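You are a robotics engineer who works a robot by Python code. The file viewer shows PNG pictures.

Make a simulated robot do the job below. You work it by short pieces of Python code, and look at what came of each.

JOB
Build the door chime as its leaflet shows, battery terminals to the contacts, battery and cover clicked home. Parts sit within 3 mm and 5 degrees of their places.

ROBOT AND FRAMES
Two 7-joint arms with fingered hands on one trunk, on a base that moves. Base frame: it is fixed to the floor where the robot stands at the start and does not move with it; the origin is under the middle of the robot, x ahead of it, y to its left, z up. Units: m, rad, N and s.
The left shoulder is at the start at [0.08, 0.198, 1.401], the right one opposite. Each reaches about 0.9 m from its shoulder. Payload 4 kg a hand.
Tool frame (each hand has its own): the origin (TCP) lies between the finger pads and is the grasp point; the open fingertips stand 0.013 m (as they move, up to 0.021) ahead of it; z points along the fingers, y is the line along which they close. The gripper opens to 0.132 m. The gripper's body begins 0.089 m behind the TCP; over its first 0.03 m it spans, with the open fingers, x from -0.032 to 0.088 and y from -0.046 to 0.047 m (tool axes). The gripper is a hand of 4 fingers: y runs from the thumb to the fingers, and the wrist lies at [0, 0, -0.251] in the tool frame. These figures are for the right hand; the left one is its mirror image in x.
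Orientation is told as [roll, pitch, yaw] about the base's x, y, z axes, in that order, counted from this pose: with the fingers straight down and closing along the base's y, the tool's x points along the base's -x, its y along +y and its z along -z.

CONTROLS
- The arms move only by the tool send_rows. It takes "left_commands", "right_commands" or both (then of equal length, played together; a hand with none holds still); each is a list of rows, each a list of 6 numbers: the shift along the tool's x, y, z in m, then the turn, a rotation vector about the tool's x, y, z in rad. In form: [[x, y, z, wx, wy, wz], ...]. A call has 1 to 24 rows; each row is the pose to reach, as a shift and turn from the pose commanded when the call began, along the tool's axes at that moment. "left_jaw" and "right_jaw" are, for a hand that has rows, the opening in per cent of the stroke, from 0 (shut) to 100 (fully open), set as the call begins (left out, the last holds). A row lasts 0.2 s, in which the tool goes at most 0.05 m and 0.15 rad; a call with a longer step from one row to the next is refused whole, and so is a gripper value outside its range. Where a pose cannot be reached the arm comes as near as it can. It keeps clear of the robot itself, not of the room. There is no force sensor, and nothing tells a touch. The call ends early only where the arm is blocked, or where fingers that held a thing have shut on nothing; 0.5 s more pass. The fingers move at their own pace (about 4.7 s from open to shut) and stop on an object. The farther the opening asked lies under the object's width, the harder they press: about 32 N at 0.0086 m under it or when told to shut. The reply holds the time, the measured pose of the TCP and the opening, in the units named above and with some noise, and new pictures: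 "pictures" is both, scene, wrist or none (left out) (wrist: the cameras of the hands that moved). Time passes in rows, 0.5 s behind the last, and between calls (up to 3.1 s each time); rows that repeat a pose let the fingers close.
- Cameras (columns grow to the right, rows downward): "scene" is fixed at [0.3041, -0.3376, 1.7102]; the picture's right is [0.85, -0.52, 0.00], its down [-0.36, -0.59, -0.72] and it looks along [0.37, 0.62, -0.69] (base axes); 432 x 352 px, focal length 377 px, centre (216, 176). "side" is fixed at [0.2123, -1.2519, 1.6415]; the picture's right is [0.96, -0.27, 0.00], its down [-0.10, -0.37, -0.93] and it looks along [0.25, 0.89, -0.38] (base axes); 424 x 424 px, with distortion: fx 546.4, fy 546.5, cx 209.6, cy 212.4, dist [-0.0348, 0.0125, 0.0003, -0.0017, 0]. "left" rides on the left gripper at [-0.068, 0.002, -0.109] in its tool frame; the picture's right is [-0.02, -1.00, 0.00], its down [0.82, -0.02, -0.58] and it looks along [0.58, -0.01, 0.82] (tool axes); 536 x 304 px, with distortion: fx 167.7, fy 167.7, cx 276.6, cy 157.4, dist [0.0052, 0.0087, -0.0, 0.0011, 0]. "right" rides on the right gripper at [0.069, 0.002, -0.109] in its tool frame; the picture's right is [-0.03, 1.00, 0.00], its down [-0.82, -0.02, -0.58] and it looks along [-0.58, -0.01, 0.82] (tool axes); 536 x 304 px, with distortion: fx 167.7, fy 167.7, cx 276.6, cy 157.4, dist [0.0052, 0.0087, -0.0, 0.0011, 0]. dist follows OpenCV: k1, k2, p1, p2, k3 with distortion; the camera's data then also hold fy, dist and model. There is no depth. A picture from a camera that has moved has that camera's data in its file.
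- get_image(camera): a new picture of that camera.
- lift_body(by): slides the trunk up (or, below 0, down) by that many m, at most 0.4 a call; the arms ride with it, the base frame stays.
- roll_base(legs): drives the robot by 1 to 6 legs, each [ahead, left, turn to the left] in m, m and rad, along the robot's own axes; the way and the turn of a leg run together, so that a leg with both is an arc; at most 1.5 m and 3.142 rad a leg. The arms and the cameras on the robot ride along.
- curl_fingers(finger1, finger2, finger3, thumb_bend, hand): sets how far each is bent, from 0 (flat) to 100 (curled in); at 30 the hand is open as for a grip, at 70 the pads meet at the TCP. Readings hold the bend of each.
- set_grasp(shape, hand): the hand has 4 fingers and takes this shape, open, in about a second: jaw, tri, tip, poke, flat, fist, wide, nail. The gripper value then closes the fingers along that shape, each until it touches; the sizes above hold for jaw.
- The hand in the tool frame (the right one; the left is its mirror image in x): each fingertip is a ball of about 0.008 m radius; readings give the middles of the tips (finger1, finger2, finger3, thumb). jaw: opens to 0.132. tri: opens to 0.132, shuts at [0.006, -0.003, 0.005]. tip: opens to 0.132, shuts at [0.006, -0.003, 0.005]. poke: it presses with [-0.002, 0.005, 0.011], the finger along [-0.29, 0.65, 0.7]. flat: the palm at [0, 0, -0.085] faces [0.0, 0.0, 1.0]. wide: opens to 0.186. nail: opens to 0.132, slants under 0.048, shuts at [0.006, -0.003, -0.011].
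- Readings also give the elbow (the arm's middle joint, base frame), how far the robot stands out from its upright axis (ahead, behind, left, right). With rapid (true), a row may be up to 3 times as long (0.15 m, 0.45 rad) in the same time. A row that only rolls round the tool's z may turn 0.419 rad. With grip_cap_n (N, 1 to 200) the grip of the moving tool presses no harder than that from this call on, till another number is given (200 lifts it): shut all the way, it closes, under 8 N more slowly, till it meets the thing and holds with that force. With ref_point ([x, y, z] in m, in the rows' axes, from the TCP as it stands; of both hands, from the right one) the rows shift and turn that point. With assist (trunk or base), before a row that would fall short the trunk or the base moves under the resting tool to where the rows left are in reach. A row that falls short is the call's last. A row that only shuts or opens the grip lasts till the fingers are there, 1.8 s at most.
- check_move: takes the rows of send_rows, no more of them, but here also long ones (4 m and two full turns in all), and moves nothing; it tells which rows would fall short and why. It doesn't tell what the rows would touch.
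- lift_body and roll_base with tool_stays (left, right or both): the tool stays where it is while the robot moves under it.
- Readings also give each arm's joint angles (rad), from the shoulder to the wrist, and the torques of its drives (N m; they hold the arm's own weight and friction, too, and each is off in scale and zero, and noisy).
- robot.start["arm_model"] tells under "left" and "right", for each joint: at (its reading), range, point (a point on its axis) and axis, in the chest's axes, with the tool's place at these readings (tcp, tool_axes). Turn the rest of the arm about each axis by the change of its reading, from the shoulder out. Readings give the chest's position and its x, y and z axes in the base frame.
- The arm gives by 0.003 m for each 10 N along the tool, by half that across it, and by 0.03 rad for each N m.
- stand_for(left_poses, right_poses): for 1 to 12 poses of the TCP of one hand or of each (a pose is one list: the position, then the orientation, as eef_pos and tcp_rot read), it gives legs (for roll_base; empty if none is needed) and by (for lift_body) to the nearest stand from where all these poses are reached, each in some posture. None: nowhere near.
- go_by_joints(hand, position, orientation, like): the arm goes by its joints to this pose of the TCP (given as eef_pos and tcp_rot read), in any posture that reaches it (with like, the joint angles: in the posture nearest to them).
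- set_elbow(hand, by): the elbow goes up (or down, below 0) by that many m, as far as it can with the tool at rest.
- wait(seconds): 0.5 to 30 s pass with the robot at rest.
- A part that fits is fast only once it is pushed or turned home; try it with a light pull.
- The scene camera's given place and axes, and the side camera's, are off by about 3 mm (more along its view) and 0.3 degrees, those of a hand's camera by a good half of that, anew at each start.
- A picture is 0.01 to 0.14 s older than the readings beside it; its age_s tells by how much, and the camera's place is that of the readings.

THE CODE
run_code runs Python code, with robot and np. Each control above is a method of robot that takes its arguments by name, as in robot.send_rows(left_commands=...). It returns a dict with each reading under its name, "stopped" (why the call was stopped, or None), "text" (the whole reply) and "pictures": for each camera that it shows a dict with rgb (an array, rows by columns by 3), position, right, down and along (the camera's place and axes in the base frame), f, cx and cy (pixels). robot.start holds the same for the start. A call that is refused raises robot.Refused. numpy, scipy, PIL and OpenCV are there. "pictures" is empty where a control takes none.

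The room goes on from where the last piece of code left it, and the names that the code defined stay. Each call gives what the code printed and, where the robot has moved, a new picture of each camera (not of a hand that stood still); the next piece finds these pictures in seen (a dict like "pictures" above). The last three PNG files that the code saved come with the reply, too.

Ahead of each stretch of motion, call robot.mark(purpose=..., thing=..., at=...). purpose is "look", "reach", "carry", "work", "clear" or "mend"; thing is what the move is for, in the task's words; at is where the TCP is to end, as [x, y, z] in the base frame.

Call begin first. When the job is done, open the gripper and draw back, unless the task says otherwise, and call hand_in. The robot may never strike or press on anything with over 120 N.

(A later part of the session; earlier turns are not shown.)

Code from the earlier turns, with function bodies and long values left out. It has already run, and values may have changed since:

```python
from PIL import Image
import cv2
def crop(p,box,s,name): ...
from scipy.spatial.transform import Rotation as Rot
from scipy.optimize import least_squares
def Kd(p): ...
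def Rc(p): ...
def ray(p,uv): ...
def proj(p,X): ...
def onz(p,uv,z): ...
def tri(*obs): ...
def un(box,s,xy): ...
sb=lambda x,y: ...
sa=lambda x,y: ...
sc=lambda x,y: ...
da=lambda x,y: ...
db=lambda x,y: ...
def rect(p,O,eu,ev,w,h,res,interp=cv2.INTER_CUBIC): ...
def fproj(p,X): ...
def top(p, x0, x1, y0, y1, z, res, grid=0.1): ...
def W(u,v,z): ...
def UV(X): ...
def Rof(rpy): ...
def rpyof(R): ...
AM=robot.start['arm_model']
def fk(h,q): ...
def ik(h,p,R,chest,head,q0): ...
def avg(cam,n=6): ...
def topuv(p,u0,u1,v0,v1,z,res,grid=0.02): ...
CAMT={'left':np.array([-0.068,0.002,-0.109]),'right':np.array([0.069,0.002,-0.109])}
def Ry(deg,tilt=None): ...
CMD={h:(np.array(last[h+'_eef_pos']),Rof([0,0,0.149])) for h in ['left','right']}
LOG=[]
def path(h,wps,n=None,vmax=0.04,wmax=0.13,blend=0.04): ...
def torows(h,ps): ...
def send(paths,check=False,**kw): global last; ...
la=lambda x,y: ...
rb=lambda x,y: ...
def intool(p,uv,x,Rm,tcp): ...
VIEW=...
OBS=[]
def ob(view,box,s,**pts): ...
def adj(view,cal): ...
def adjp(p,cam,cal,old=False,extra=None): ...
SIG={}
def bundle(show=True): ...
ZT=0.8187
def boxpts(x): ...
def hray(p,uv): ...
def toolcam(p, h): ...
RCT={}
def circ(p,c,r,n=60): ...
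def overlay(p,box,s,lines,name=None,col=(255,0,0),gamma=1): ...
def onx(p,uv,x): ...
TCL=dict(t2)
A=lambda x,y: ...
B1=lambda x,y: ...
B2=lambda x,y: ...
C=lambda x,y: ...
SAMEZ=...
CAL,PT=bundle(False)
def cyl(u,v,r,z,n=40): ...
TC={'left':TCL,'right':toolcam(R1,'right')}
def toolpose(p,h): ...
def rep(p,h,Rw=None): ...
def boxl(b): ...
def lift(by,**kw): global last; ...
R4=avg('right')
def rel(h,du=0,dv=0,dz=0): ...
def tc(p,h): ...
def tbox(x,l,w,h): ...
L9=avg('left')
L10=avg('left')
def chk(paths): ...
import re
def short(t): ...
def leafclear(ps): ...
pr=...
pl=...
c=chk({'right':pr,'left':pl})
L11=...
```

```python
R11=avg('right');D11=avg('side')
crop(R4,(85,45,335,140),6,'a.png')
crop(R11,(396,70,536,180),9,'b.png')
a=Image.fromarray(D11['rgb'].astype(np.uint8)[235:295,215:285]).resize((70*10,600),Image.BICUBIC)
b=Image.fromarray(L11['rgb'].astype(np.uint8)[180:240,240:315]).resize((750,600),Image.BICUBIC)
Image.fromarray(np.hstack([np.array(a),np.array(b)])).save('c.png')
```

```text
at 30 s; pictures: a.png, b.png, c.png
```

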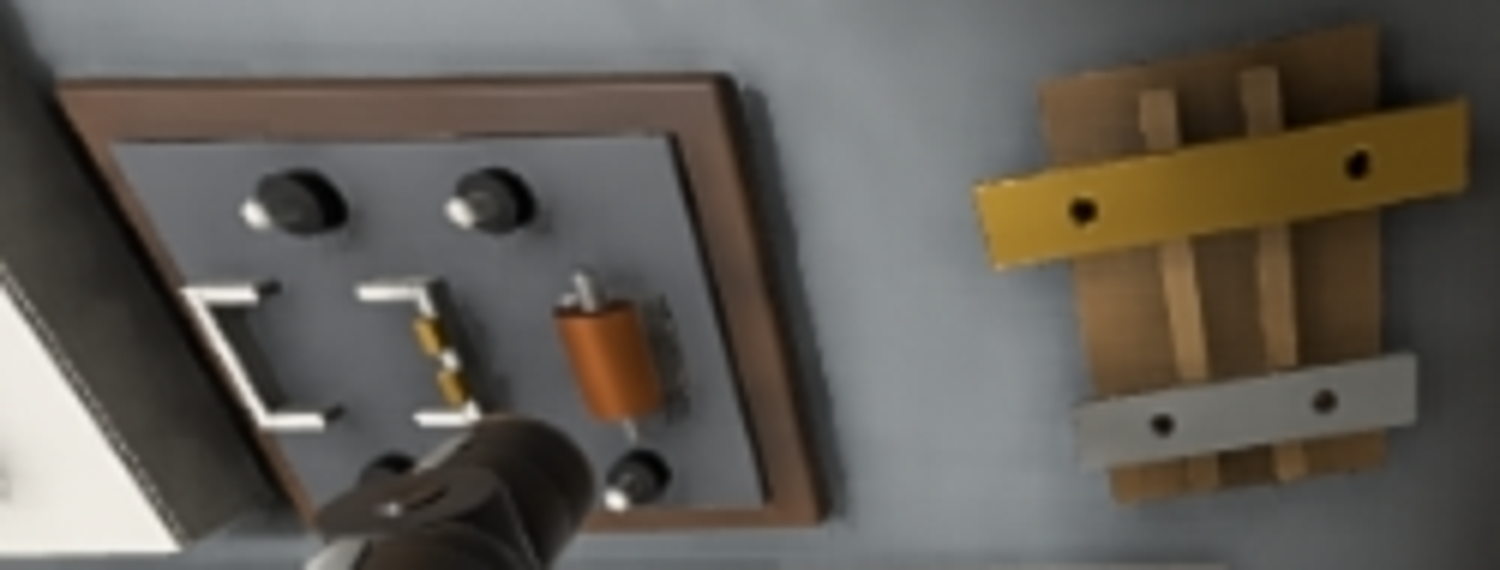

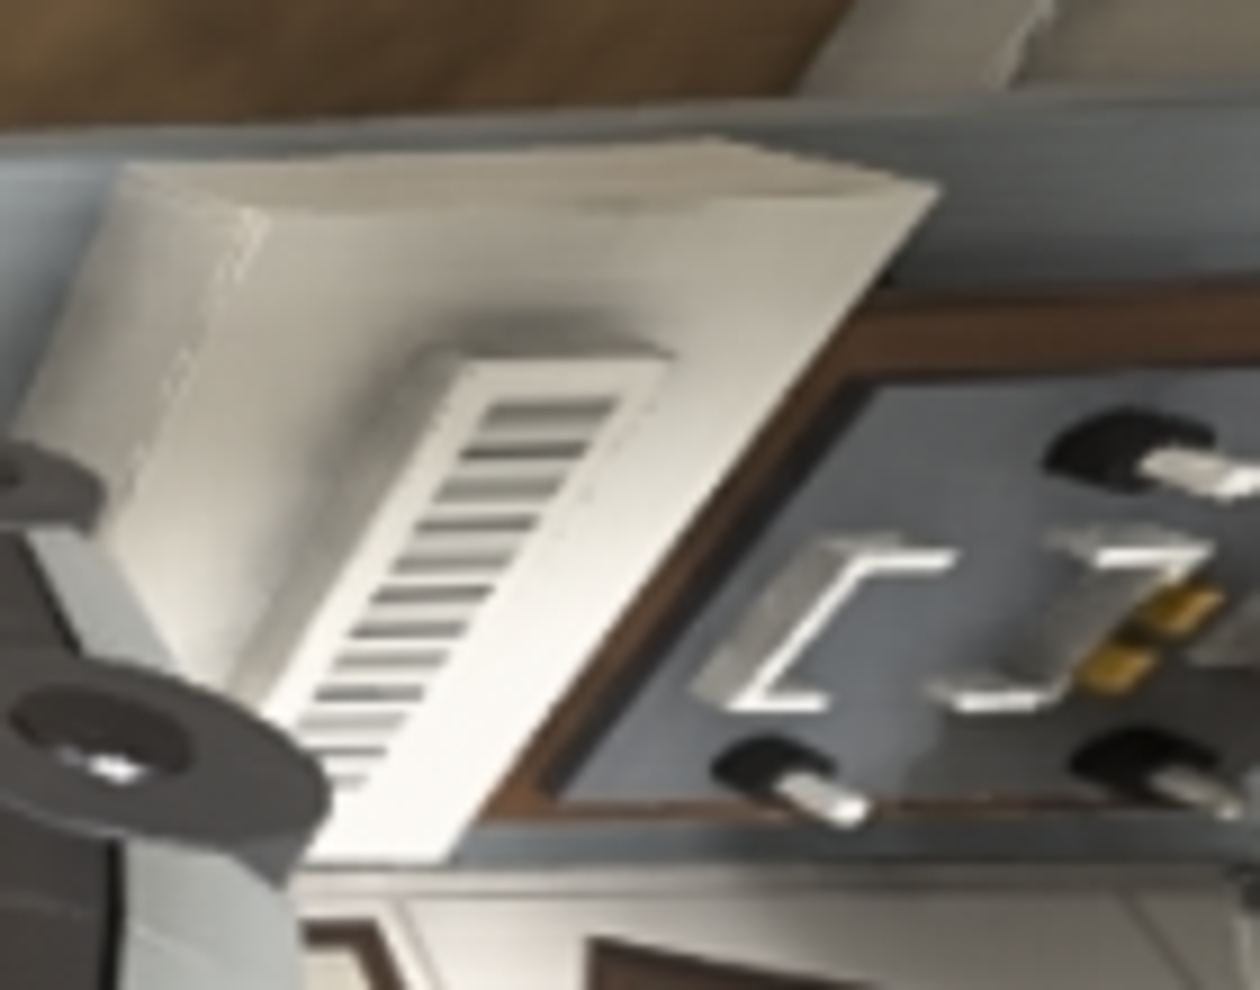

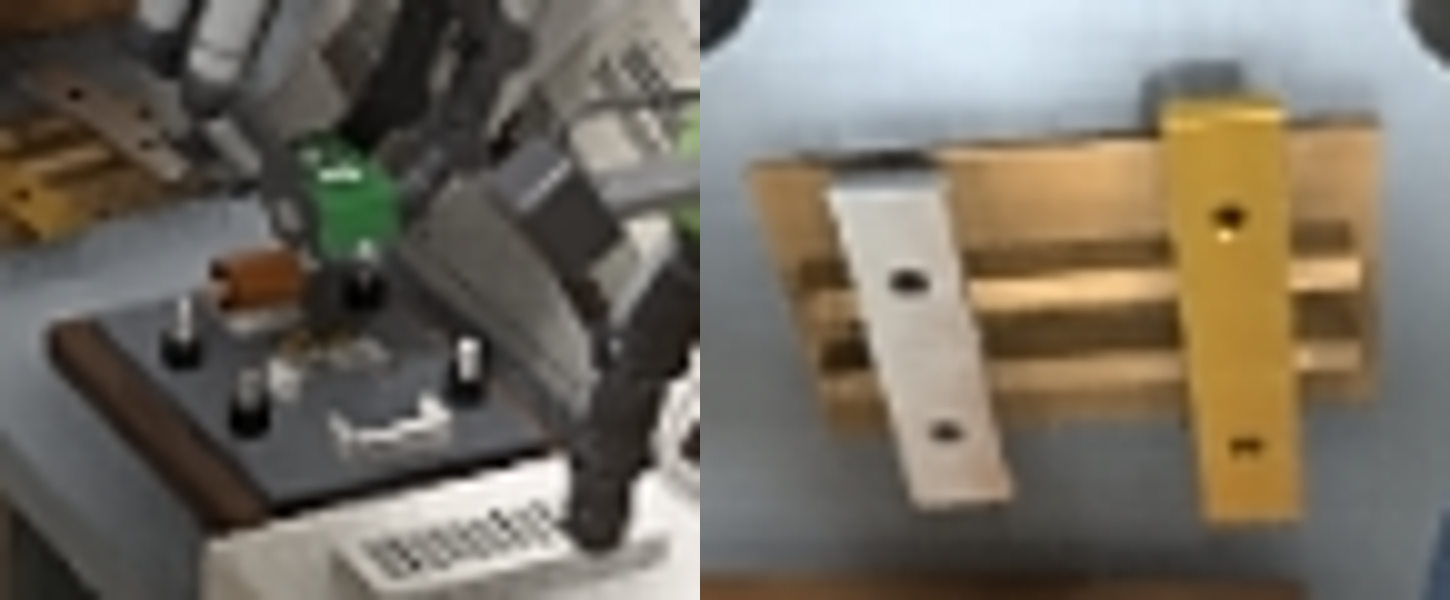

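```python
VIEW.update({'L11':(L11,'left',False),'R4':(R4,'right',False),'R11':(R11,'right',False)})
for k,v,uv in OBS:
    if v in('S0','D0','R0'): SIG[(k,v)]=0.8
ob('L11',(225,35),11,plFR=(64,72),plNR=(1198,103),hFR=(438,213),hNR=(824,224),hFRe=(440,424),hNRe=(812,430),hFLe=(446,703),hNLe=(781,714),pin4=(204,532),pin2=(1021,686))
ob('L11',(195,20),7,pin3=(376,888),base3=(166,34),base4=(1064,58))
ob('L11',(170,180),10,sh2=(908,282),sh1=(947,432),bh2=(1228,218),bh1=(1246,446),brA=(1163,118),brB=(1284,110),brC=(1300,521),brD=(1207,523),stA=(829,190),stB=(942,183),stC=(1014,500),stD=(915,507))
ob('R4',(85,45),6,bh1=(1357,163),bh2=(1083,210),sh1=(1325,400),sh2=(1162,424),plNR=(107,141),plNL=(668,136),plFL=(763,501),hNR=(193,294),hFR=(266,422),hNRe=(257,294),hFRe=(324,421),hNLe=(358,293),hFLe=(416,419),hNL=(423,292),pin1=(459,210),pin2=(255,212),pin3=(616,498),base1=(720,78),base2=(820,525),
   brB=(974,186),brA=(998,270),brC=(1467,97),brD=(1468,191),stB=(1074,406),stA=(1088,470),stC=(1416,352),stD=(1418,424))
ob('R11',(396,70),9,cov1=(944,186),cov4=(250,207),cov2=(445,862),cov4b=(122,165),cov1b=(712,138),plNR=(878,380),plFR=(552,800),hNR=(866,562),hFR=(738,702),hNRe=(954,560),hFRe=(826,701),hNLe=(1097,557),hFLe=(955,700),hNL=(1197,555),pin4=(850,808),pin2=(1238,480),pin3=(1228,802),
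   haA=(472,361),haB=(675,357))
ob('R1',(0,20),4,haA=(207,127),haB=(294,127),haC=(448,371),haD=(375,372))
ob('S0',(170,180),6,haB=(617,690),haA=(665,735),haD=(818,600))
SAMEZ[0]+=['cov4b','cov1b'];SAMEZ[5]+=['brA','brB','brC','brD','stA','stB','stC','stD'];SAMEZ+=[['haA','haB','haC','haD']]
CAL,PT=bundle()
```

```text
scene [ 0.0011  0.0003 -0.0001  0.0005 -0.0003  0.001 ]
side [-0.0003 -0.0002  0.0005 -0.004   0.0006  0.0004]
left [-0.0002  0.0001 -0.0013 -0.0004 -0.0015 -0.0015]
right [ 0.0023 -0.0005  0.0001  0.0012 -0.0007  0.0011]
drift [0.0016 0.001  0.0005]
R0 [-0.      0.     -0.     -0.      0.0001  0.0001]
R1 [-0.0002  0.0004  0.0003  0.      0.     -0.0004]
L1 [-0.0001 -0.0001 -0.0002  0.0001  0.      0.0002]
L2 [ 0.0002  0.     -0.0003 -0.     -0.0001 -0.0001]
L11 [-0.     -0.0001  0.0006  0.0001  0.     -0.0001]
R4 [-0.0001 -0.0002 -0.0002  0.0001  0.0001  0.0001]
R11 [ 0.0002  0.     -0.0002 -0.0001 -0.0002  0.0002]
base1 [0.6635 0.0948 0.8329] [('S0', 0.5), ('D0', 0.4), ('R1', 0.3), ('R4', 0.3)]
base2 [0.7748 0.0933 0.833 ] [('S0', 0.4), ('R1', 0.5), ('R4', 0.4)]
base3 [ 0.7751 -0.0533  0.8329] [('S0', 0.3), ('L11', 0.0)]
base4 [ 0.6626 -0.053   0.8329] [('S0', 0.2), ('L11', 0.0)]
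batFO [0.9913 0.7756 0.8329] [('R1', 0.0), ('L2', 0.0)]
batNOb [0.9757 0.7317 0.8187] [('R1', 0.3), ('L2', 0.2)]
bh1 [0.6844 0.2419 0.8344] [('S0', 1.5), ('R1', 0.4), ('L1', 0.3), ('L11', 0.2), ('R4', 0.3)]
bh2 [0.6926 0.1762 0.8345] [('S0', 0.3), ('D0', 0.3), ('R1', 0.5), ('L1', 0.1), ('L11', 0.3), ('R4', 0.1)]
brA [0.7056 0.1537 0.8344] [('L11', 0.4), ('R4', 0.3)]
brB [0.6865 0.1505 0.8345] [('L11', 0.2), ('R4', 0.2)]
brC [0.6717 0.2655 0.8345] [('L11', 0.4), ('R4', 0.2)]
brD [0.6909 0.2685 0.8344] [('L11', 0.2), ('R4', 0.1)]
cov1 [ 0.6365 -0.0713  0.8535] [('S0', 0.4), ('D0', 0.2), ('R0', 0.4), ('R1', 0.2), ('R11', 0.2)]
cov1b [ 0.6358 -0.0724  0.8187] [('R11', 0.0)]
cov2 [ 0.7693 -0.0722  0.8535] [('S0', 0.5), ('D0', 0.9), ('R1', 0.2), ('R11', 0.7)]
cov3 [ 0.7692 -0.1731  0.8533] [('S0', 0.2), ('D0', 0.8), ('R1', 0.2)]
cov4 [ 0.6361 -0.1725  0.8528] [('S0', 0.2), ('D0', 0.2), ('R0', 0.4), ('R1', 0.3), ('R11', 0.9)]
cov4b [ 0.636  -0.1716  0.8187] [('R11', 0.0)]
d1L [0.6673 0.7887 0.8858] [('S0', 0.3), ('D0', 0.1), ('L2', 0.0)]
d1R [0.944  0.7888 0.8858] [('S0', 0.1), ('D0', 0.2), ('L2', 0.0)]
d3L [0.6671 0.7206 0.8858] [('S0', 0.4), ('D0', 0.3), ('L2', 0.0)]
d3R [0.9443 0.7208 0.8857] [('S0', 0.3), ('D0', 0.1), ('R1', 0.3), ('L2', 0.2)]
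d3s2 [0.8197 0.7208 0.886 ] [('L1', 0.4), ('L2', 0.5)]
d4L [0.7012 0.687  0.8859] [('S0', 0.4), ('D0', 0.3), ('L1', 0.4), ('L2', 0.2)]
d4R [0.9089 0.687  0.8857] [('S0', 0.5), ('D0', 0.3), ('R1', 0.2), ('L2', 0.1)]
d5L [0.7009 0.653  0.8859] [('S0', 0.4), ('D0', 0.1), ('L1', 0.1), ('L2', 0.1)]
d5R [0.9085 0.6528 0.8859] [('S0', 0.5), ('D0', 0.1), ('R1', 0.2), ('L2', 0.0)]
hFL [0.735  0.0194 0.8509] [('S0', 0.3), ('D0', 0.1), ('R1', 0.1)]
hFLe [0.7345 0.004  0.8507] [('S0', 0.2), ('R1', 0.3), ('L11', 0.3), ('R4', 0.1), ('R11', 0.1)]
hFR [ 0.7343 -0.0338  0.8508] [('S0', 0.4), ('D0', 0.5), ('R1', 0.0), ('L11', 0.2), ('R4', 0.2), ('R11', 0.4)]
hFRe [ 0.7344 -0.0189  0.851 ] [('S0', 0.1), ('R1', 0.2), ('L11', 0.1), ('R4', 0.2), ('R11', 0.1)]
hNL [0.704  0.0196 0.851 ] [('S0', 0.4), ('D0', 0.1), ('R1', 0.4), ('R4', 0.2), ('R11', 0.3)]
hNLe [0.7039 0.0044 0.8508] [('S0', 0.3), ('R1', 0.3), ('L11', 0.2), ('R4', 0.1), ('R11', 0.2)]
hNR [ 0.7037 -0.0335  0.8511] [('S0', 0.2), ('D0', 0.6), ('R1', 0.1), ('L11', 0.3), ('R4', 0.2), ('R11', 0.3)]
hNRe [ 0.7036 -0.0189  0.851 ] [('S0', 0.2), ('R1', 0.1), ('L11', 0.2), ('R4', 0.2), ('R11', 0.2)]
haA [ 0.6576 -0.1363  0.8645] [('R11', 0.1), ('R1', 0.3), ('S0', 0.8)]
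haB [ 0.6575 -0.1066  0.8648] [('R11', 0.5), ('R1', 0.3), ('S0', 2.0)]
haC [ 0.7485 -0.1076  0.8649] [('R1', 0.0)]
haD [ 0.748  -0.1382  0.8653] [('R1', 0.6), ('S0', 0.8)]
lBL [0.7977 0.214  0.8228] [('S0', 0.4), ('D0', 0.1), ('R1', 0.1)]
lBR [ 0.7966 -0.2074  0.8249] [('S0', 0.5), ('D0', 0.5), ('R1', 0.1)]
lTL [0.9491 0.2148 1.0825] [('S0', 0.4), ('D0', 0.4)]
lTR [ 0.9452 -0.2073  1.0852] [('S0', 0.2), ('D0', 0.2)]
pin1 [0.6847 0.0426 0.8612] [('S0', 0.7), ('D0', 0.5), ('R1', 0.1), ('R4', 0.1)]
pin2 [ 0.6848 -0.0015  0.8612] [('S0', 0.2), ('D0', 0.8), ('R1', 0.4), ('L11', 0.4), ('R4', 0.3), ('R11', 0.1)]
pin3 [0.7534 0.0532 0.8609] [('S0', 0.4), ('D0', 0.9), ('R1', 0.2), ('L11', 0.5), ('R4', 0.3), ('R11', 0.7)]
pin4 [ 0.7529 -0.0122  0.8611] [('S0', 0.3), ('D0', 0.3), ('L11', 0.0), ('R11', 0.1)]
plFL [0.7643 0.0824 0.8407] [('S0', 0.3), ('R1', 0.4), ('R4', 0.3)]
plFR [ 0.7646 -0.0419  0.8407] [('S0', 0.2), ('D0', 0.9), ('L11', 0.2), ('R11', 0.1)]
plNL [0.6738 0.0831 0.8407] [('S0', 0.0), ('D0', 0.6), ('R1', 0.1), ('R4', 0.1)]
plNR [ 0.6733 -0.0417  0.8408] [('S0', 0.2), ('D0', 0.4), ('R1', 0.1), ('L11', 0.4), ('R4', 0.5), ('R11', 0.3)]
sh1 [0.7414 0.2383 0.8346] [('S0', 0.7), ('D0', 0.2), ('R1', 0.3), ('L1', 0.1), ('L11', 0.1), ('R4', 0.1)]
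sh2 [0.747  0.1943 0.8345] [('S0', 0.5), ('D0', 0.2), ('R1', 0.1), ('L1', 0.0), ('L11', 0.2), ('R4', 0.1)]
slotA [0.8093 0.3235 0.8883] [('R1', 0.4), ('L1', 0.1)]
slotB [0.7419 0.324  0.8882] [('R1', 0.6), ('L1', 0.4)]
stA [0.7597 0.1726 0.8343] [('L11', 0.4), ('R4', 0.3)]
stB [0.741  0.1702 0.8343] [('L11', 0.4), ('R4', 0.3)]
stC [0.7291 0.261  0.8345] [('L11', 0.1), ('R4', 0.1)]
stD [0.7486 0.264  0.8345] [('L11', 0.1), ('R4', 0.1)]
tabFR [ 1.0085 -0.225   0.8187] [('S0', 0.1), ('D0', 0.3)]
tabNL [0.6375 0.8079 0.8187] [('S0', 0.3), ('D0', 0.4)]
tabNR [ 0.6349 -0.2203  0.8184] [('D0', 1.5), ('R0', 0.7), ('R1', 0.2)]
tr1 [0.6691 0.316  0.8881] [('S0', 1.1), ('D0', 0.8), ('R0', 1.0), ('R1', 0.3)]
tr1b [0.6652 0.317  0.8189] [('S0', 0.9), ('D0', 0.7), ('R0', 1.7), ('R1', 0.4)]
tr2 [0.8848 0.3157 0.8883] [('S0', 0.3), ('D0', 0.6), ('R1', 0.2)]
tr2b [0.8883 0.3174 0.8187] [('S0', 0.5), ('R1', 0.1)]
tr3 [0.665  0.607  0.8882] [('S0', 0.2), ('D0', 0.3), ('L1', 0.0)]
tr4 [0.8823 0.6034 0.8882] [('S0', 0.2), ('D0', 0.3)]
at 30 s; pictures: none, as the robot has not moved
```

```python
from scipy.ndimage import map_coordinates
TCL['position']=CAMT['left']+RCT['left']@np.array([-0.0005,0.0004,-0.0012]);TC['left']=TCL
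def edgepts(img,p,A_,B_,n=12,rng=2.5,t0=0.12,t1=0.88,sign=0):
    out=[]
    for tt in np.linspace(t0,t1,n):
        a,b=fproj(p,np.array([A_+(B_-A_)*tt,A_+(B_-A_)*(tt+.01)]));d=(b-a)/np.linalg.norm(b-a);nn=np.array([-d[1],d[0]])
        s=np.arange(-rng,rng+.01,.1)
        pr_=np.mean([map_coordinates(img,[(a[1]+k*d[1]+s*nn[1]),(a[0]+k*d[0]+s*nn[0])],order=3) for k in(-.7,0,.7)],0)
        g=np.gradient(pr_);g=np.abs(g) if sign==0 else g*sign;i=np.argmax(g)
        w=np.clip(g-0.5*g[i],0,None)*(np.abs(s-s[i])<1.3)
        out.append(a+nn*(w@s/max(w.sum(),1e-9)))
    return np.array(out)
def linedist(p,A_,B_,pts):
    o=np.array(p['position']);nrm=np.cross(A_-o,B_-o);nrm/=np.linalg.norm(nrm)
    K,d=Kd(p);nn=cv2.undistortPoints(pts[:,None,:].astype(float),K,d)[:,0];v=np.c_[nn,np.ones(len(nn))]@Rc(p).T
    return v@nrm*p['f']
def green(p): a=np.asarray(p['rgb'],float);return a[...,1]-(a[...,0]+a[...,2])/2
ED=[('NOb','NIb',.2,.8),('FOt','FIt',.5,.9),('NOt','FOt',.25,.6),('NIt','FIt',.25,.6)]
def fitbat(p,x0,dims,free):
    q=tc(p,'left');x=np.r_[x0,dims].astype(float)
    for it in range(2):
        b=tbox(x[:6],*x[6:]);E=[edgepts(np.asarray(p['rgb'],float)[...,0]*0+green(p),q,b[a],b[c],t0=t0,t1=t1) for a,c,t0,t1 in ED]
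        def f(y):
            z=x.copy();z[free]=y;b=tbox(z[:6],*z[6:]);return np.concatenate([linedist(q,b[a],b[c],e) for (a,c,_,_),e in zip(ED,E)])
        s=least_squares(f,x[free],x_scale='jac',loss='soft_l1',f_scale=.3);x[free]=s.x
    return x,np.std(s.fun)
t9,_=toolpose(L9,'left');print(UV(t9))
print(fitbat(L9,[-.001,-.002,t9[2]-ZT-.0085,0,0,0],[.043,.026,.017],[0,1,5,6,7]))
for p in (L10,L11): print(fitbat(p,[0,0,t9[2]-ZT-.0085,0,0,0],[.043,.026,.017],[0,1,5,6,7]))
t,R=rep(L11,'left')
```

```text
[0.9747 0.7234 0.8366]
(array([-0.0009, -0.0024,  0.0094,  0.    ,  0.    ,  0.028 ,  0.043 ,  0.0258,  0.017 ]), np.float64(0.050655578245616284))
(array([-0.    , -0.0006,  0.0094,  0.    ,  0.    , -0.0076,  0.0434,  0.0256,  0.017 ]), np.float64(0.045997566530025305))
(array([-0.0002, -0.0004,  0.0094,  0.    ,  0.    , -0.0119,  0.0435,  0.0261,  0.017 ]), np.float64(0.04988369921165187))
true tcp [0.7214 0.0234 0.9099] minus cmd [ 0.0004 -0.0036 -0.0021] rot(uvz) deg [ 0.17 -0.18  0.08]
at 30 s; pictures: none, as the robot has not moved
```

```python
r=send({'left':path('left',[(W(0.7193,-0.006,0.887),Ry(-90.7)),(W(0.7193,-0.006,0.8735),None)],vmax=0.014,blend=0.01)})
L12=avg('left');t,R=rep(L12,'left');L12c=adjp(L12,'left',CAL)
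x,e=fitbat(L12,[0,0,.009,0,0,0],[.043,.026,.017],[0,1,5,6,7]);print(x,e)
def holdl(uc=0.7191,v0=-0.0336,v1=0.0195,z=0.8509):
    o=[]
    for d in (-.0015,.0015):
        w=.01535+d
        o+=[[W(uc-w,v0+.0147,z),W(uc-w,v0-d,z),W(uc+w,v0-d,z),W(uc+w,v0+.0147,z)],[W(uc-w,v1-.0152,z),W(uc-w,v1+d,z),W(uc+w,v1+d,z),W(uc+w,v1-.0152,z)]]
    return o+[[PT['pin%d'%i]] for i in (1,2,3,4)]+[[PT[k] for k in ['plNL','plFL','plFR','plNR','plNL']]]
bw={k:t+R@v for k,v in tbox(x[:6],*x[6:]).items()}
for k in bw:
    if k[2]=='b':print(k,UV(bw[k]))
overlay(L12c,(200,75,370,195),7,holdl()+boxl(bw),'a.png')
R12=avg('right');overlay(adjp(R12,'right',CAL),(456,105,536,175),14,holdl()+boxl(bw),'b.png')
crop(L12,(245,92,315,132),16,'c.png')
```

```text
left cmd [ 0.7193 -0.006   0.8735] meas [ 0.7188 -0.0067  0.8717] bycam [ 0.7188 -0.0091  0.8722] rot err [ 0.005 -0.003 -0.   ] w 0.0238
  q [-1.054, 0.079, 1.014, 0.597, 0.702, -2.082, 1.745] tq [0.49, 13.48, 13.07, 6.83, -0.07, 0.12, -0.01] bend [64.0, 64.0, 64.0, 63.0] 
  tips [[-0.018, 0.0181, 0.0041], [0.018, 0.0178, 0.0053], [0.0181, -0.0188, 0.0044], [-0.02, -0.018, 0.0041]]
stopped None clock 32.0 chest [0.3619, 0.2719, 1.3374]
["left joints allow a turn about the tool's z of: [4.887, -1.396]"]
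true tcp [ 0.7185 -0.0093  0.8721] minus cmd [-0.0008 -0.0033 -0.0014] rot(uvz) deg [ 0.25 -0.27  0.15]
[-0.0004 -0.0004  0.009   0.      0.     -0.0109  0.0434  0.026   0.017 ] 0.03971968264547822
FOb [0.7311 0.012  0.8547]
FIb [0.7052 0.012  0.8546]
NOb [ 0.7312 -0.0313  0.8545]
NIb [ 0.7052 -0.0313  0.8544]
at 32 s; pictures: scene, left, side, a.png, b.png, c.png
```

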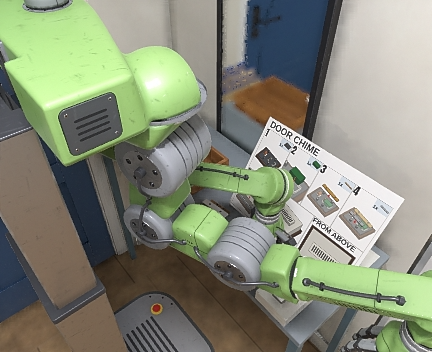

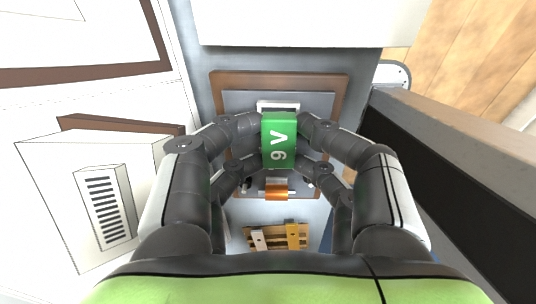

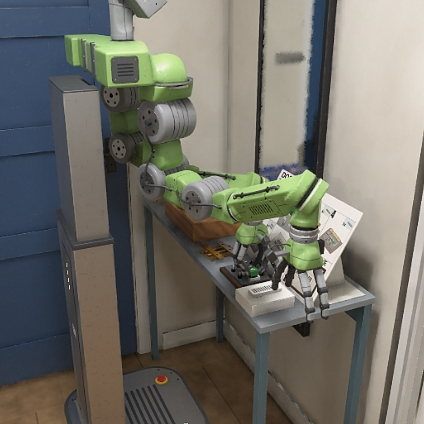

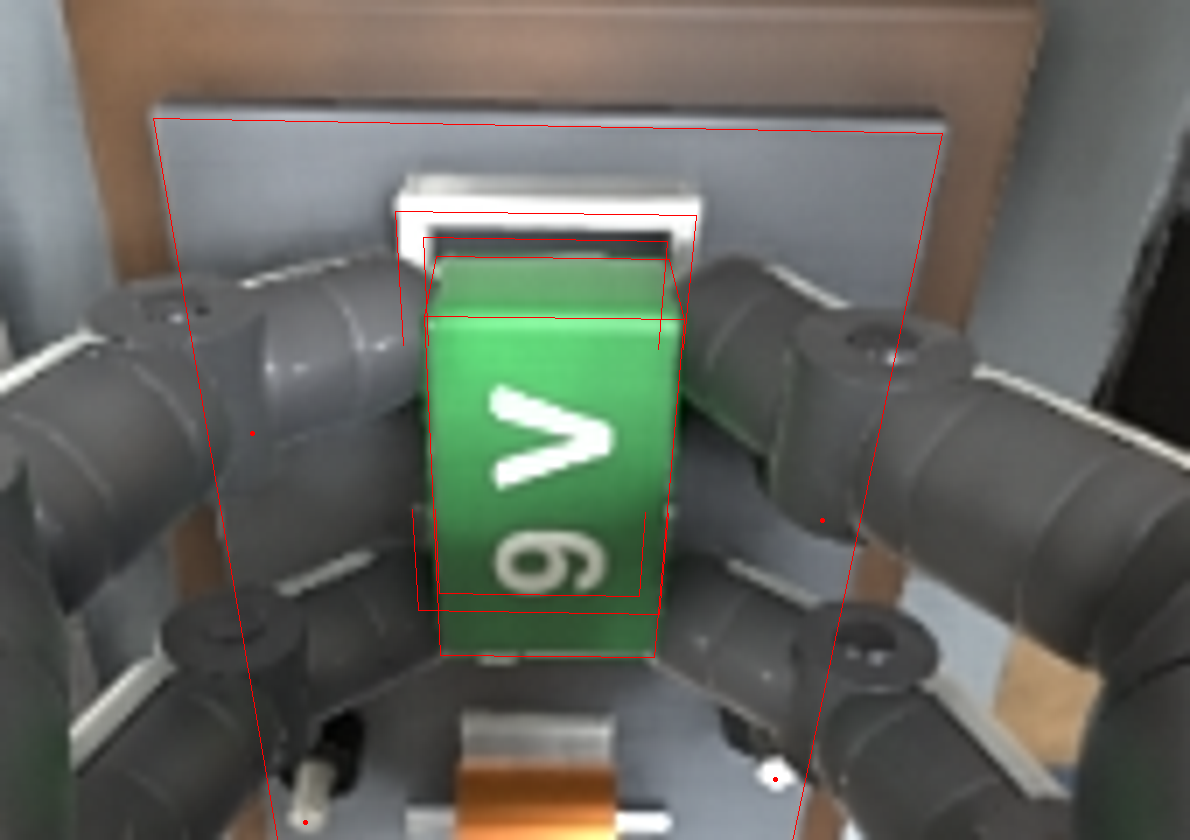

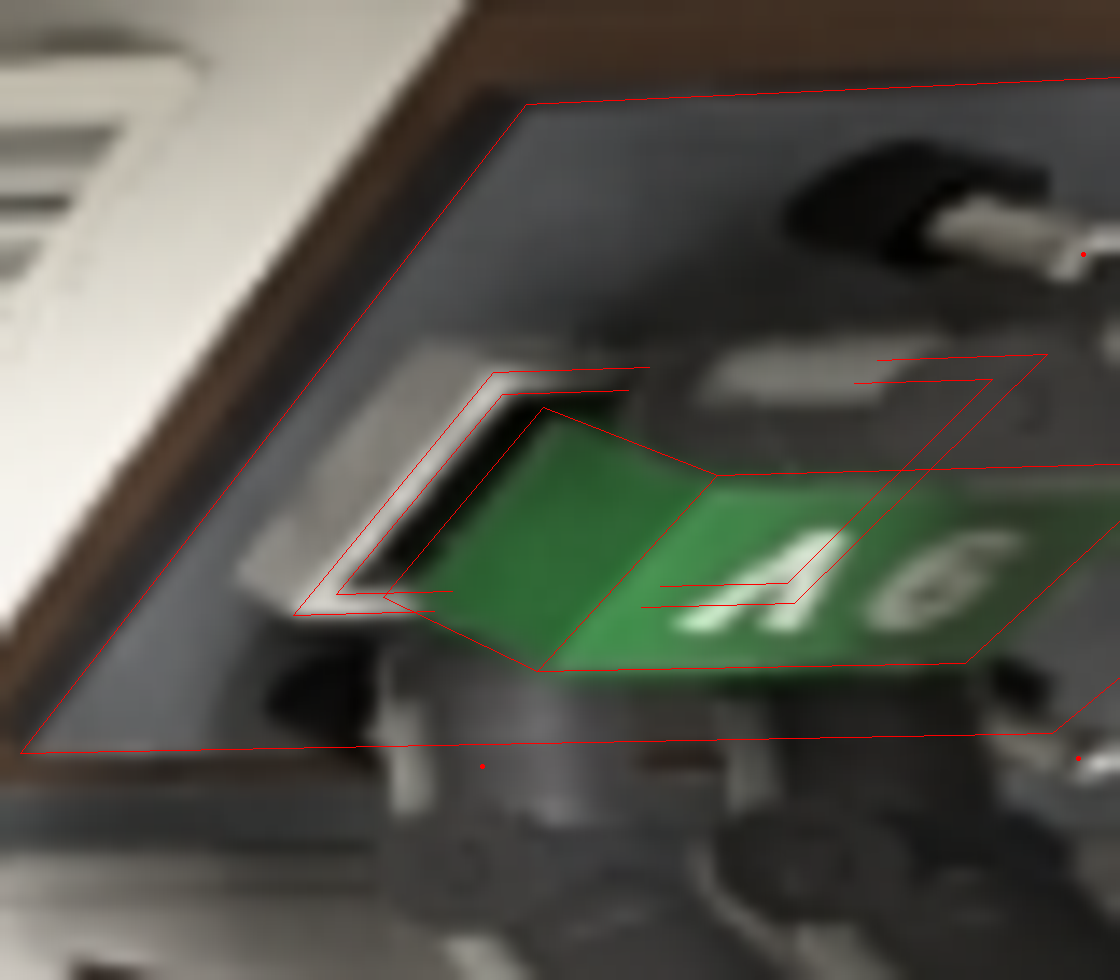

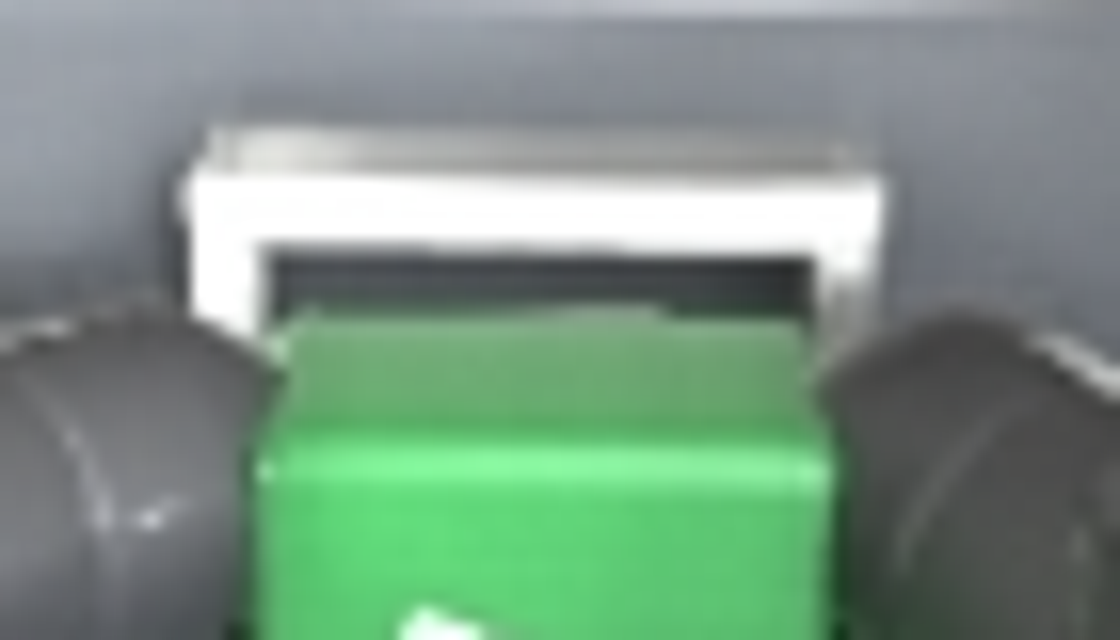

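```python
Rk=CMD['left'][1]
r=send({'left':[(rel('left',0.0004,-0.0009,-0.0015),Rk),(rel('left',0.0004,-0.0009,-0.0035),Rk),(rel('left',0.0004,-0.0009,-0.0058),Rk)]})
def lookbat():
    global Lx,Rx
    Lx=avg('left');t,R=rep(Lx,'left');Lc=adjp(Lx,'left',CAL)
    x,e=fitbat(Lx,[0,0,.009,0,0,0],[.043,.026,.017],[0,1,5,6,7]);print(x,e)
    bw={k:t+R@v for k,v in tbox(x[:6],*x[6:]).items()}
    overlay(Lc,(200,75,370,195),7,holdl()+boxl(bw),'a.png')
    Rx=avg('right');overlay(adjp(Rx,'right',CAL),(456,105,536,175),14,holdl()[2:3]+boxl(bw),'b.png')
    crop(Lx,(245,92,315,132),16,'c.png')
lookbat()
```

```text
left cmd [ 0.7197 -0.0069  0.8677] meas [ 0.7194 -0.0078  0.8666] bycam [ 0.7203 -0.0091  0.8674] rot err [ 0.002 -0.003  0.003] w 0.0238
  q [-1.054, 0.087, 0.995, 0.593, 0.691, -2.061, 1.735] tq [-0.2, 14.18, 12.26, 6.16, 0.19, 0.25, 0.0] bend [64.0, 64.0, 64.0, 63.0] 
  tips [[-0.018, 0.0181, 0.0041], [0.018, 0.0178, 0.0053], [0.0181, -0.0188, 0.0044], [-0.02, -0.018, 0.0041]]
stopped None clock 33.0 chest [0.3617, 0.2724, 1.3374]
["left joints allow a turn about the tool's z of: [4.887, -1.396]"]
true tcp [ 0.7205 -0.0095  0.8673] minus cmd [ 0.0008 -0.0026 -0.0004] rot(uvz) deg [ 0.08 -0.45  0.16]
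[-0.0003 -0.0004  0.009   0.      0.     -0.0125  0.0434  0.0261  0.017 ] 0.04735777979958929
at 33 s; pictures: scene, left, side, a.png, b.png, c.png
```

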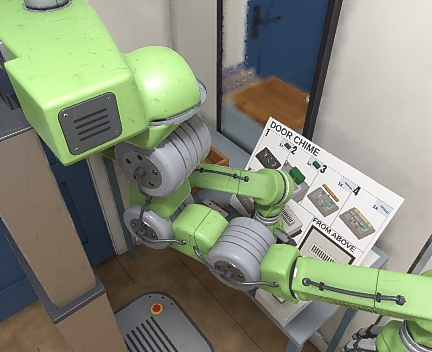

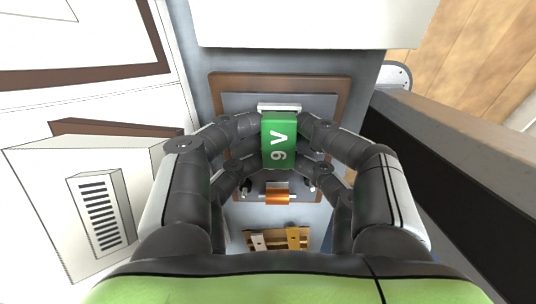

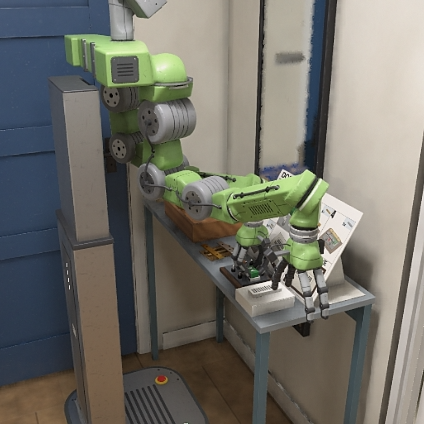

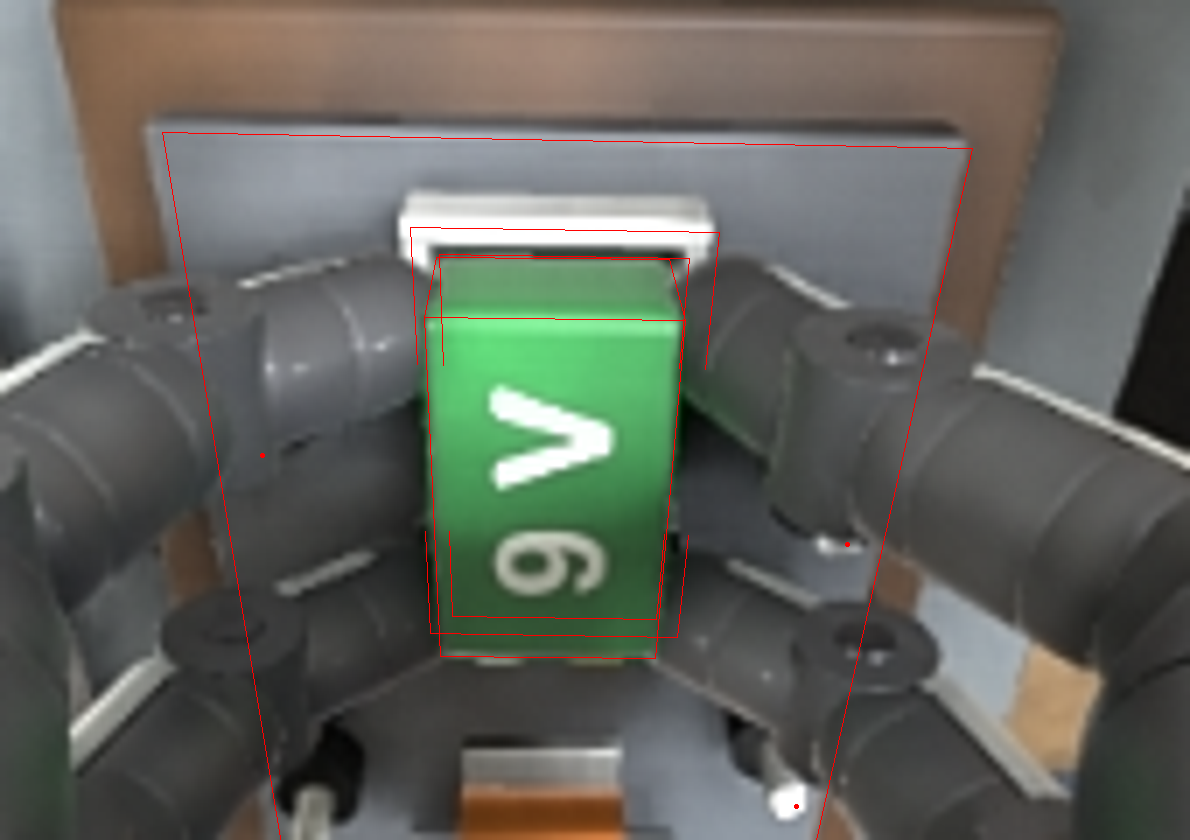

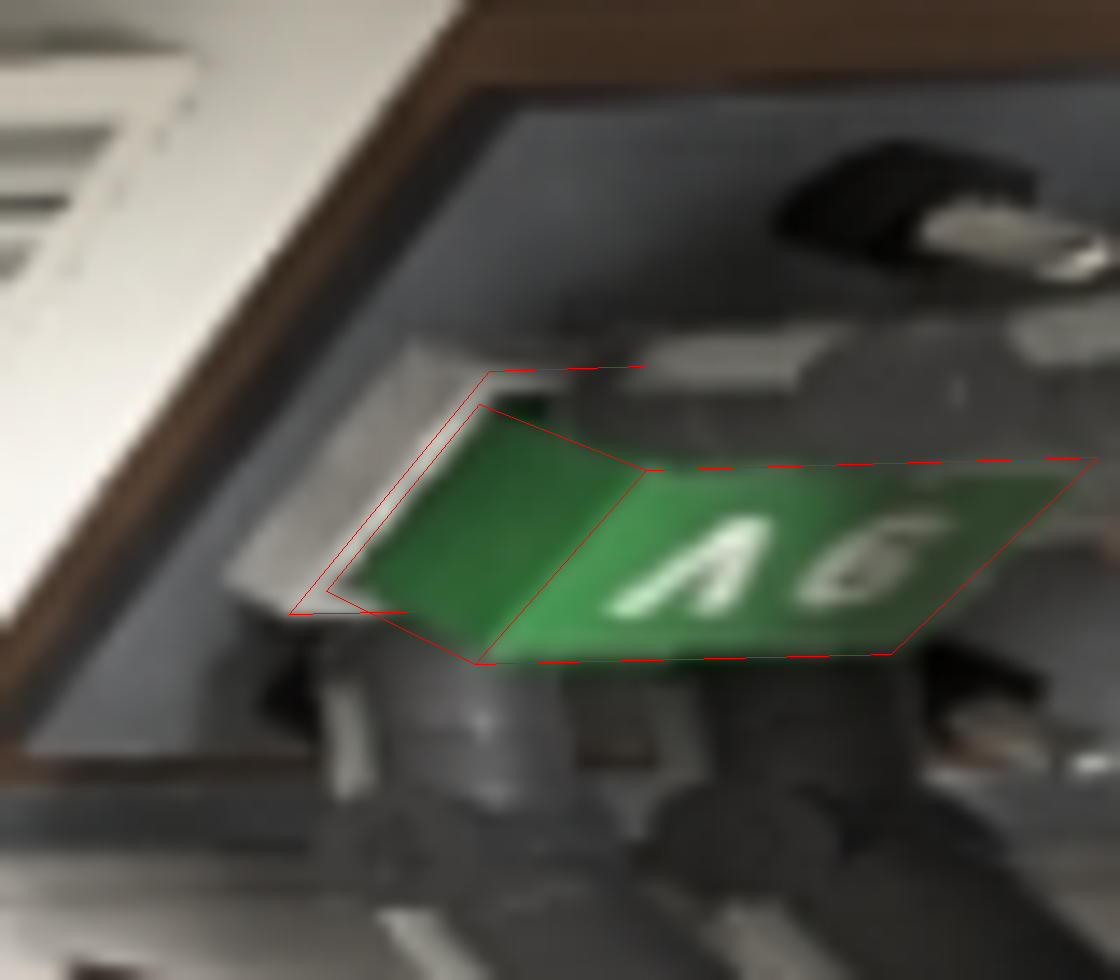

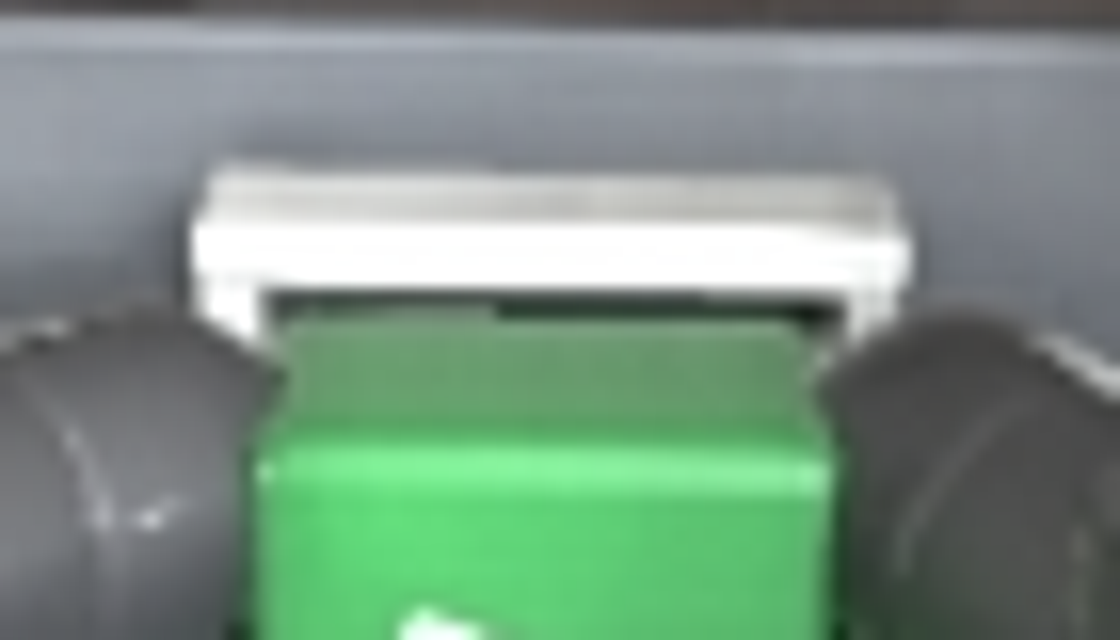

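```python
r=send({'left':[(rel('left',-0.0001,-0.0006,-0.0018),Rk),(rel('left',-0.0001,-0.0006,-0.0038),Rk)]})
lookbat()
```

```text
left cmd [ 0.7196 -0.0075  0.8639] meas [ 0.7202 -0.0084  0.8657] bycam [ 0.72   -0.0087  0.8672] rot err [ 0.004 -0.008  0.003] w 0.0241
  q [-1.056, 0.089, 0.991, 0.593, 0.684, -2.056, 1.735] tq [-1.86, 11.23, 10.91, 5.19, 0.78, 0.87, 0.02] bend [64.0, 64.0, 64.0, 63.0] 
  tips [[-0.018, 0.0181, 0.0041], [0.018, 0.0178, 0.0053], [0.0181, -0.0188, 0.0044], [-0.02, -0.018, 0.0041]]
stopped None clock 33.8 chest [0.3614, 0.2728, 1.3354]
["left joints allow a turn about the tool's z of: [4.887, -1.396]"]
true tcp [ 0.72   -0.0089  0.8672] minus cmd [ 0.0004 -0.0014  0.0033] rot(uvz) deg [ 0.25 -0.56  0.08]
[-0.0002 -0.0003  0.009   0.      0.     -0.0151  0.0441  0.0261  0.017 ] 0.12261184820529186
at 34 s; pictures: scene, side, a.png, b.png, c.png
```

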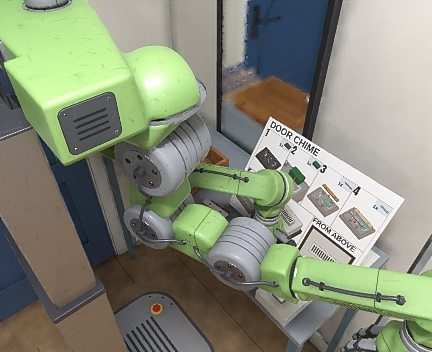

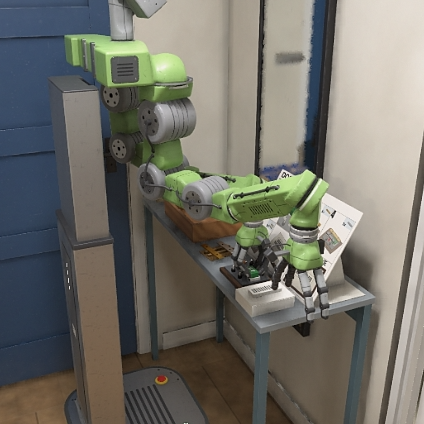

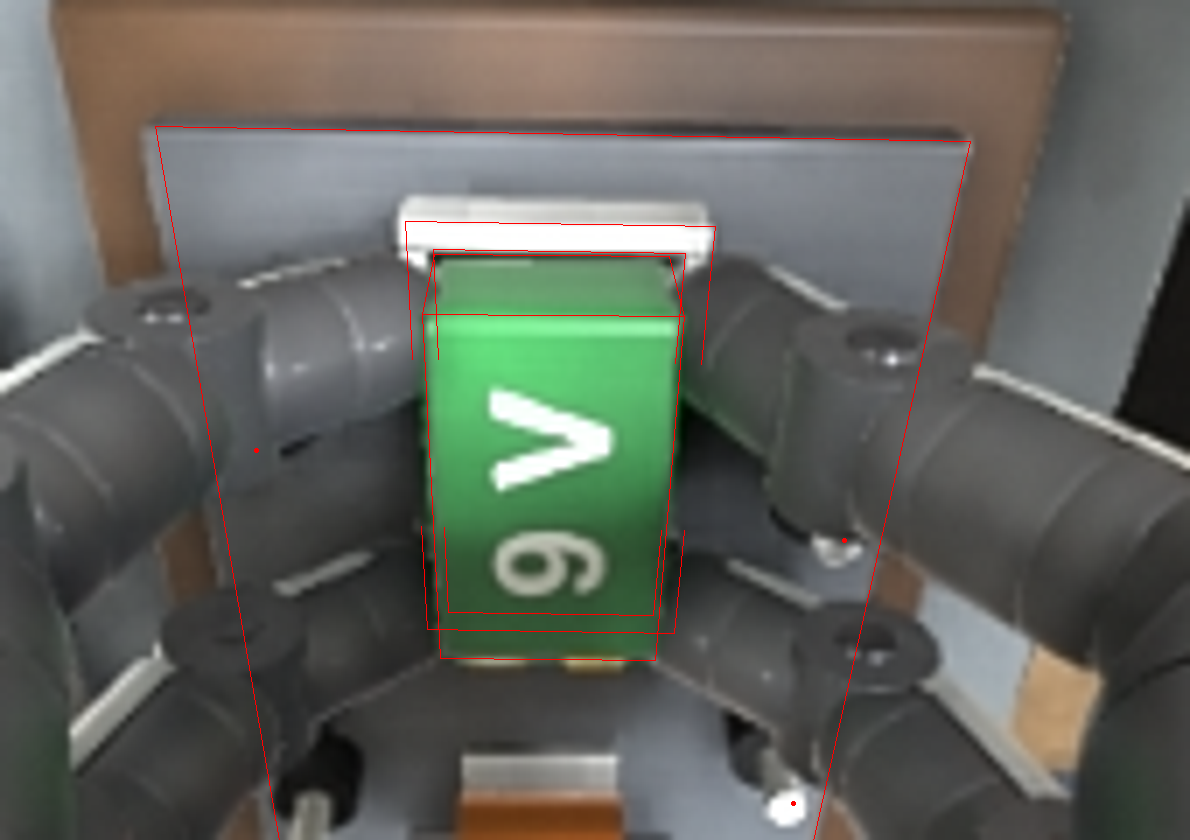

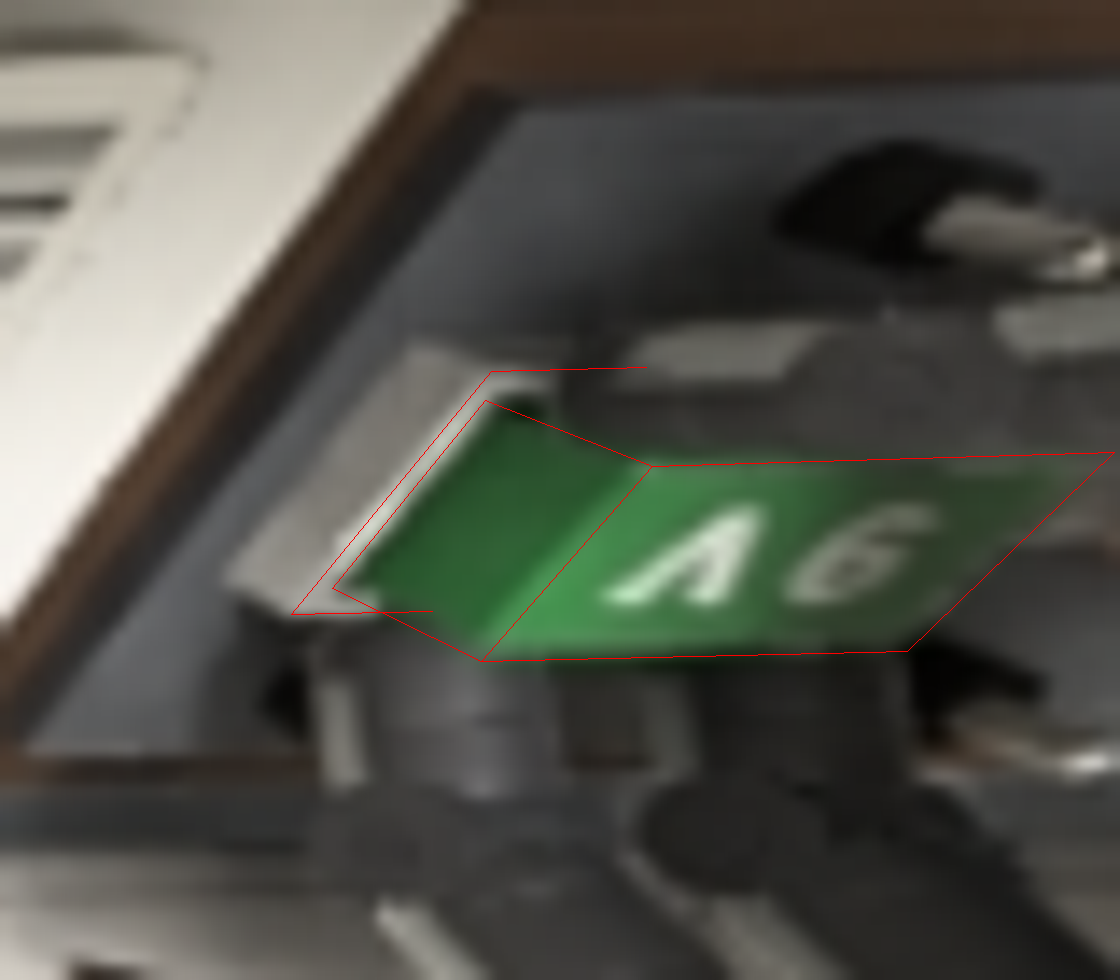

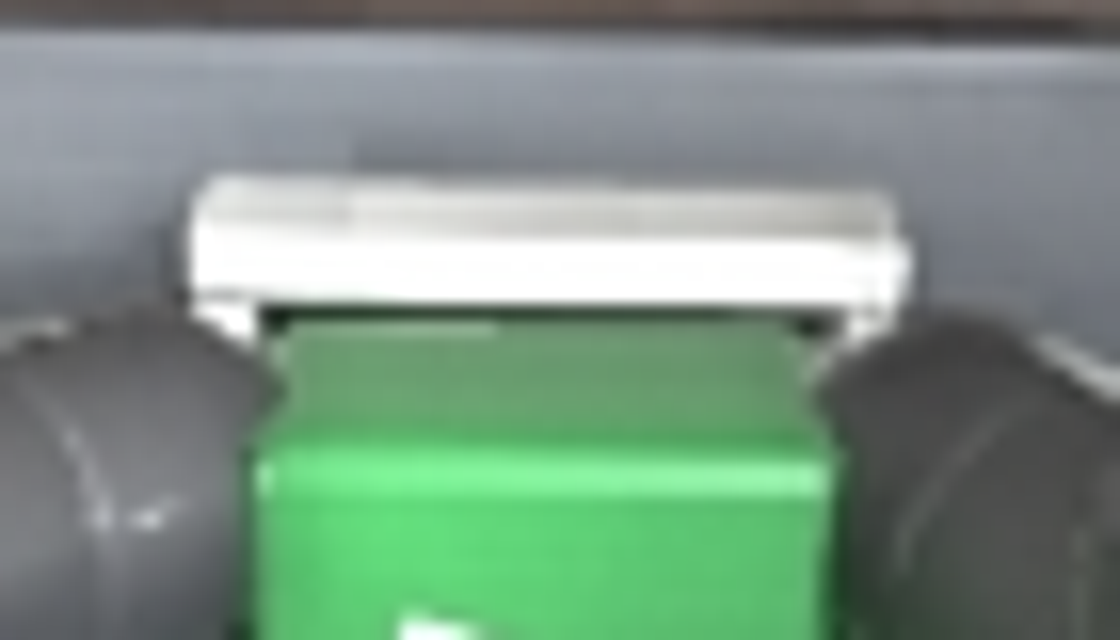

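```python
def jac(h,q,head=0.15):
    m=AM[h];R=np.eye(3);t=np.zeros(3);ax=[];pts=[]
    for i in range(7):
        a=np.array(m['axis'][i]);a=a/np.linalg.norm(a);p=np.array(m['point'][i]);pts.append(R@p+t);ax.append(R@a)
        Ri=Rot.from_rotvec(a*(q[i]-m['at'][i])).as_matrix();t=t+R@(p-Ri@p);R=R@Ri
    tcp=R@np.array(m['tcp'])+t
    return np.array([np.r_[np.cross(a,tcp-p),a] for a,p in zip(ax,pts)])
def force(r,tq0,h='left'):
    J=jac(h,r[h+'_joint angles']);d=-(np.array(r[h+'_joint torques'])-tq0);w=1/np.array([.4,.5,.4,.25,.06,.06,.05])
    A_=np.vstack([J*w[:,None],np.diag([0,0,0,1/.15,1/.15,1/.15])]);return np.linalg.lstsq(A_,np.r_[d*w,np.zeros(6)],rcond=None)[0].round(2)
TQ0=np.array([0.15,14.0,12.7,6.5,-0.02,0.0,0.03])
for e in LOG[-3:]: print(force(e[2],TQ0))
def gray(p): return np.asarray(p['rgb'],float).mean(2)
L14=Lx
a=overlay(tc(L14,'left'),(225,135,335,200),12,[],gamma=0.55);a.save('a.png')
overlay(tc(L12,'left'),(225,135,335,200),12,[],'b.png',gamma=0.55)
D14=avg('side');overlay(adjp(D14,'side',CAL,True),(216,245,280,292),18,[],'c.png',gamma=0.7)
```

```text
[-0.74  0.45  0.29  0.07 -0.01  0.03]
[ 0.14  1.28  1.43 -0.02 -0.03  0.03]
[1.93 3.71 6.37 0.   0.09 0.01]
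at 34 s; pictures: a.png, b.png, c.png
```

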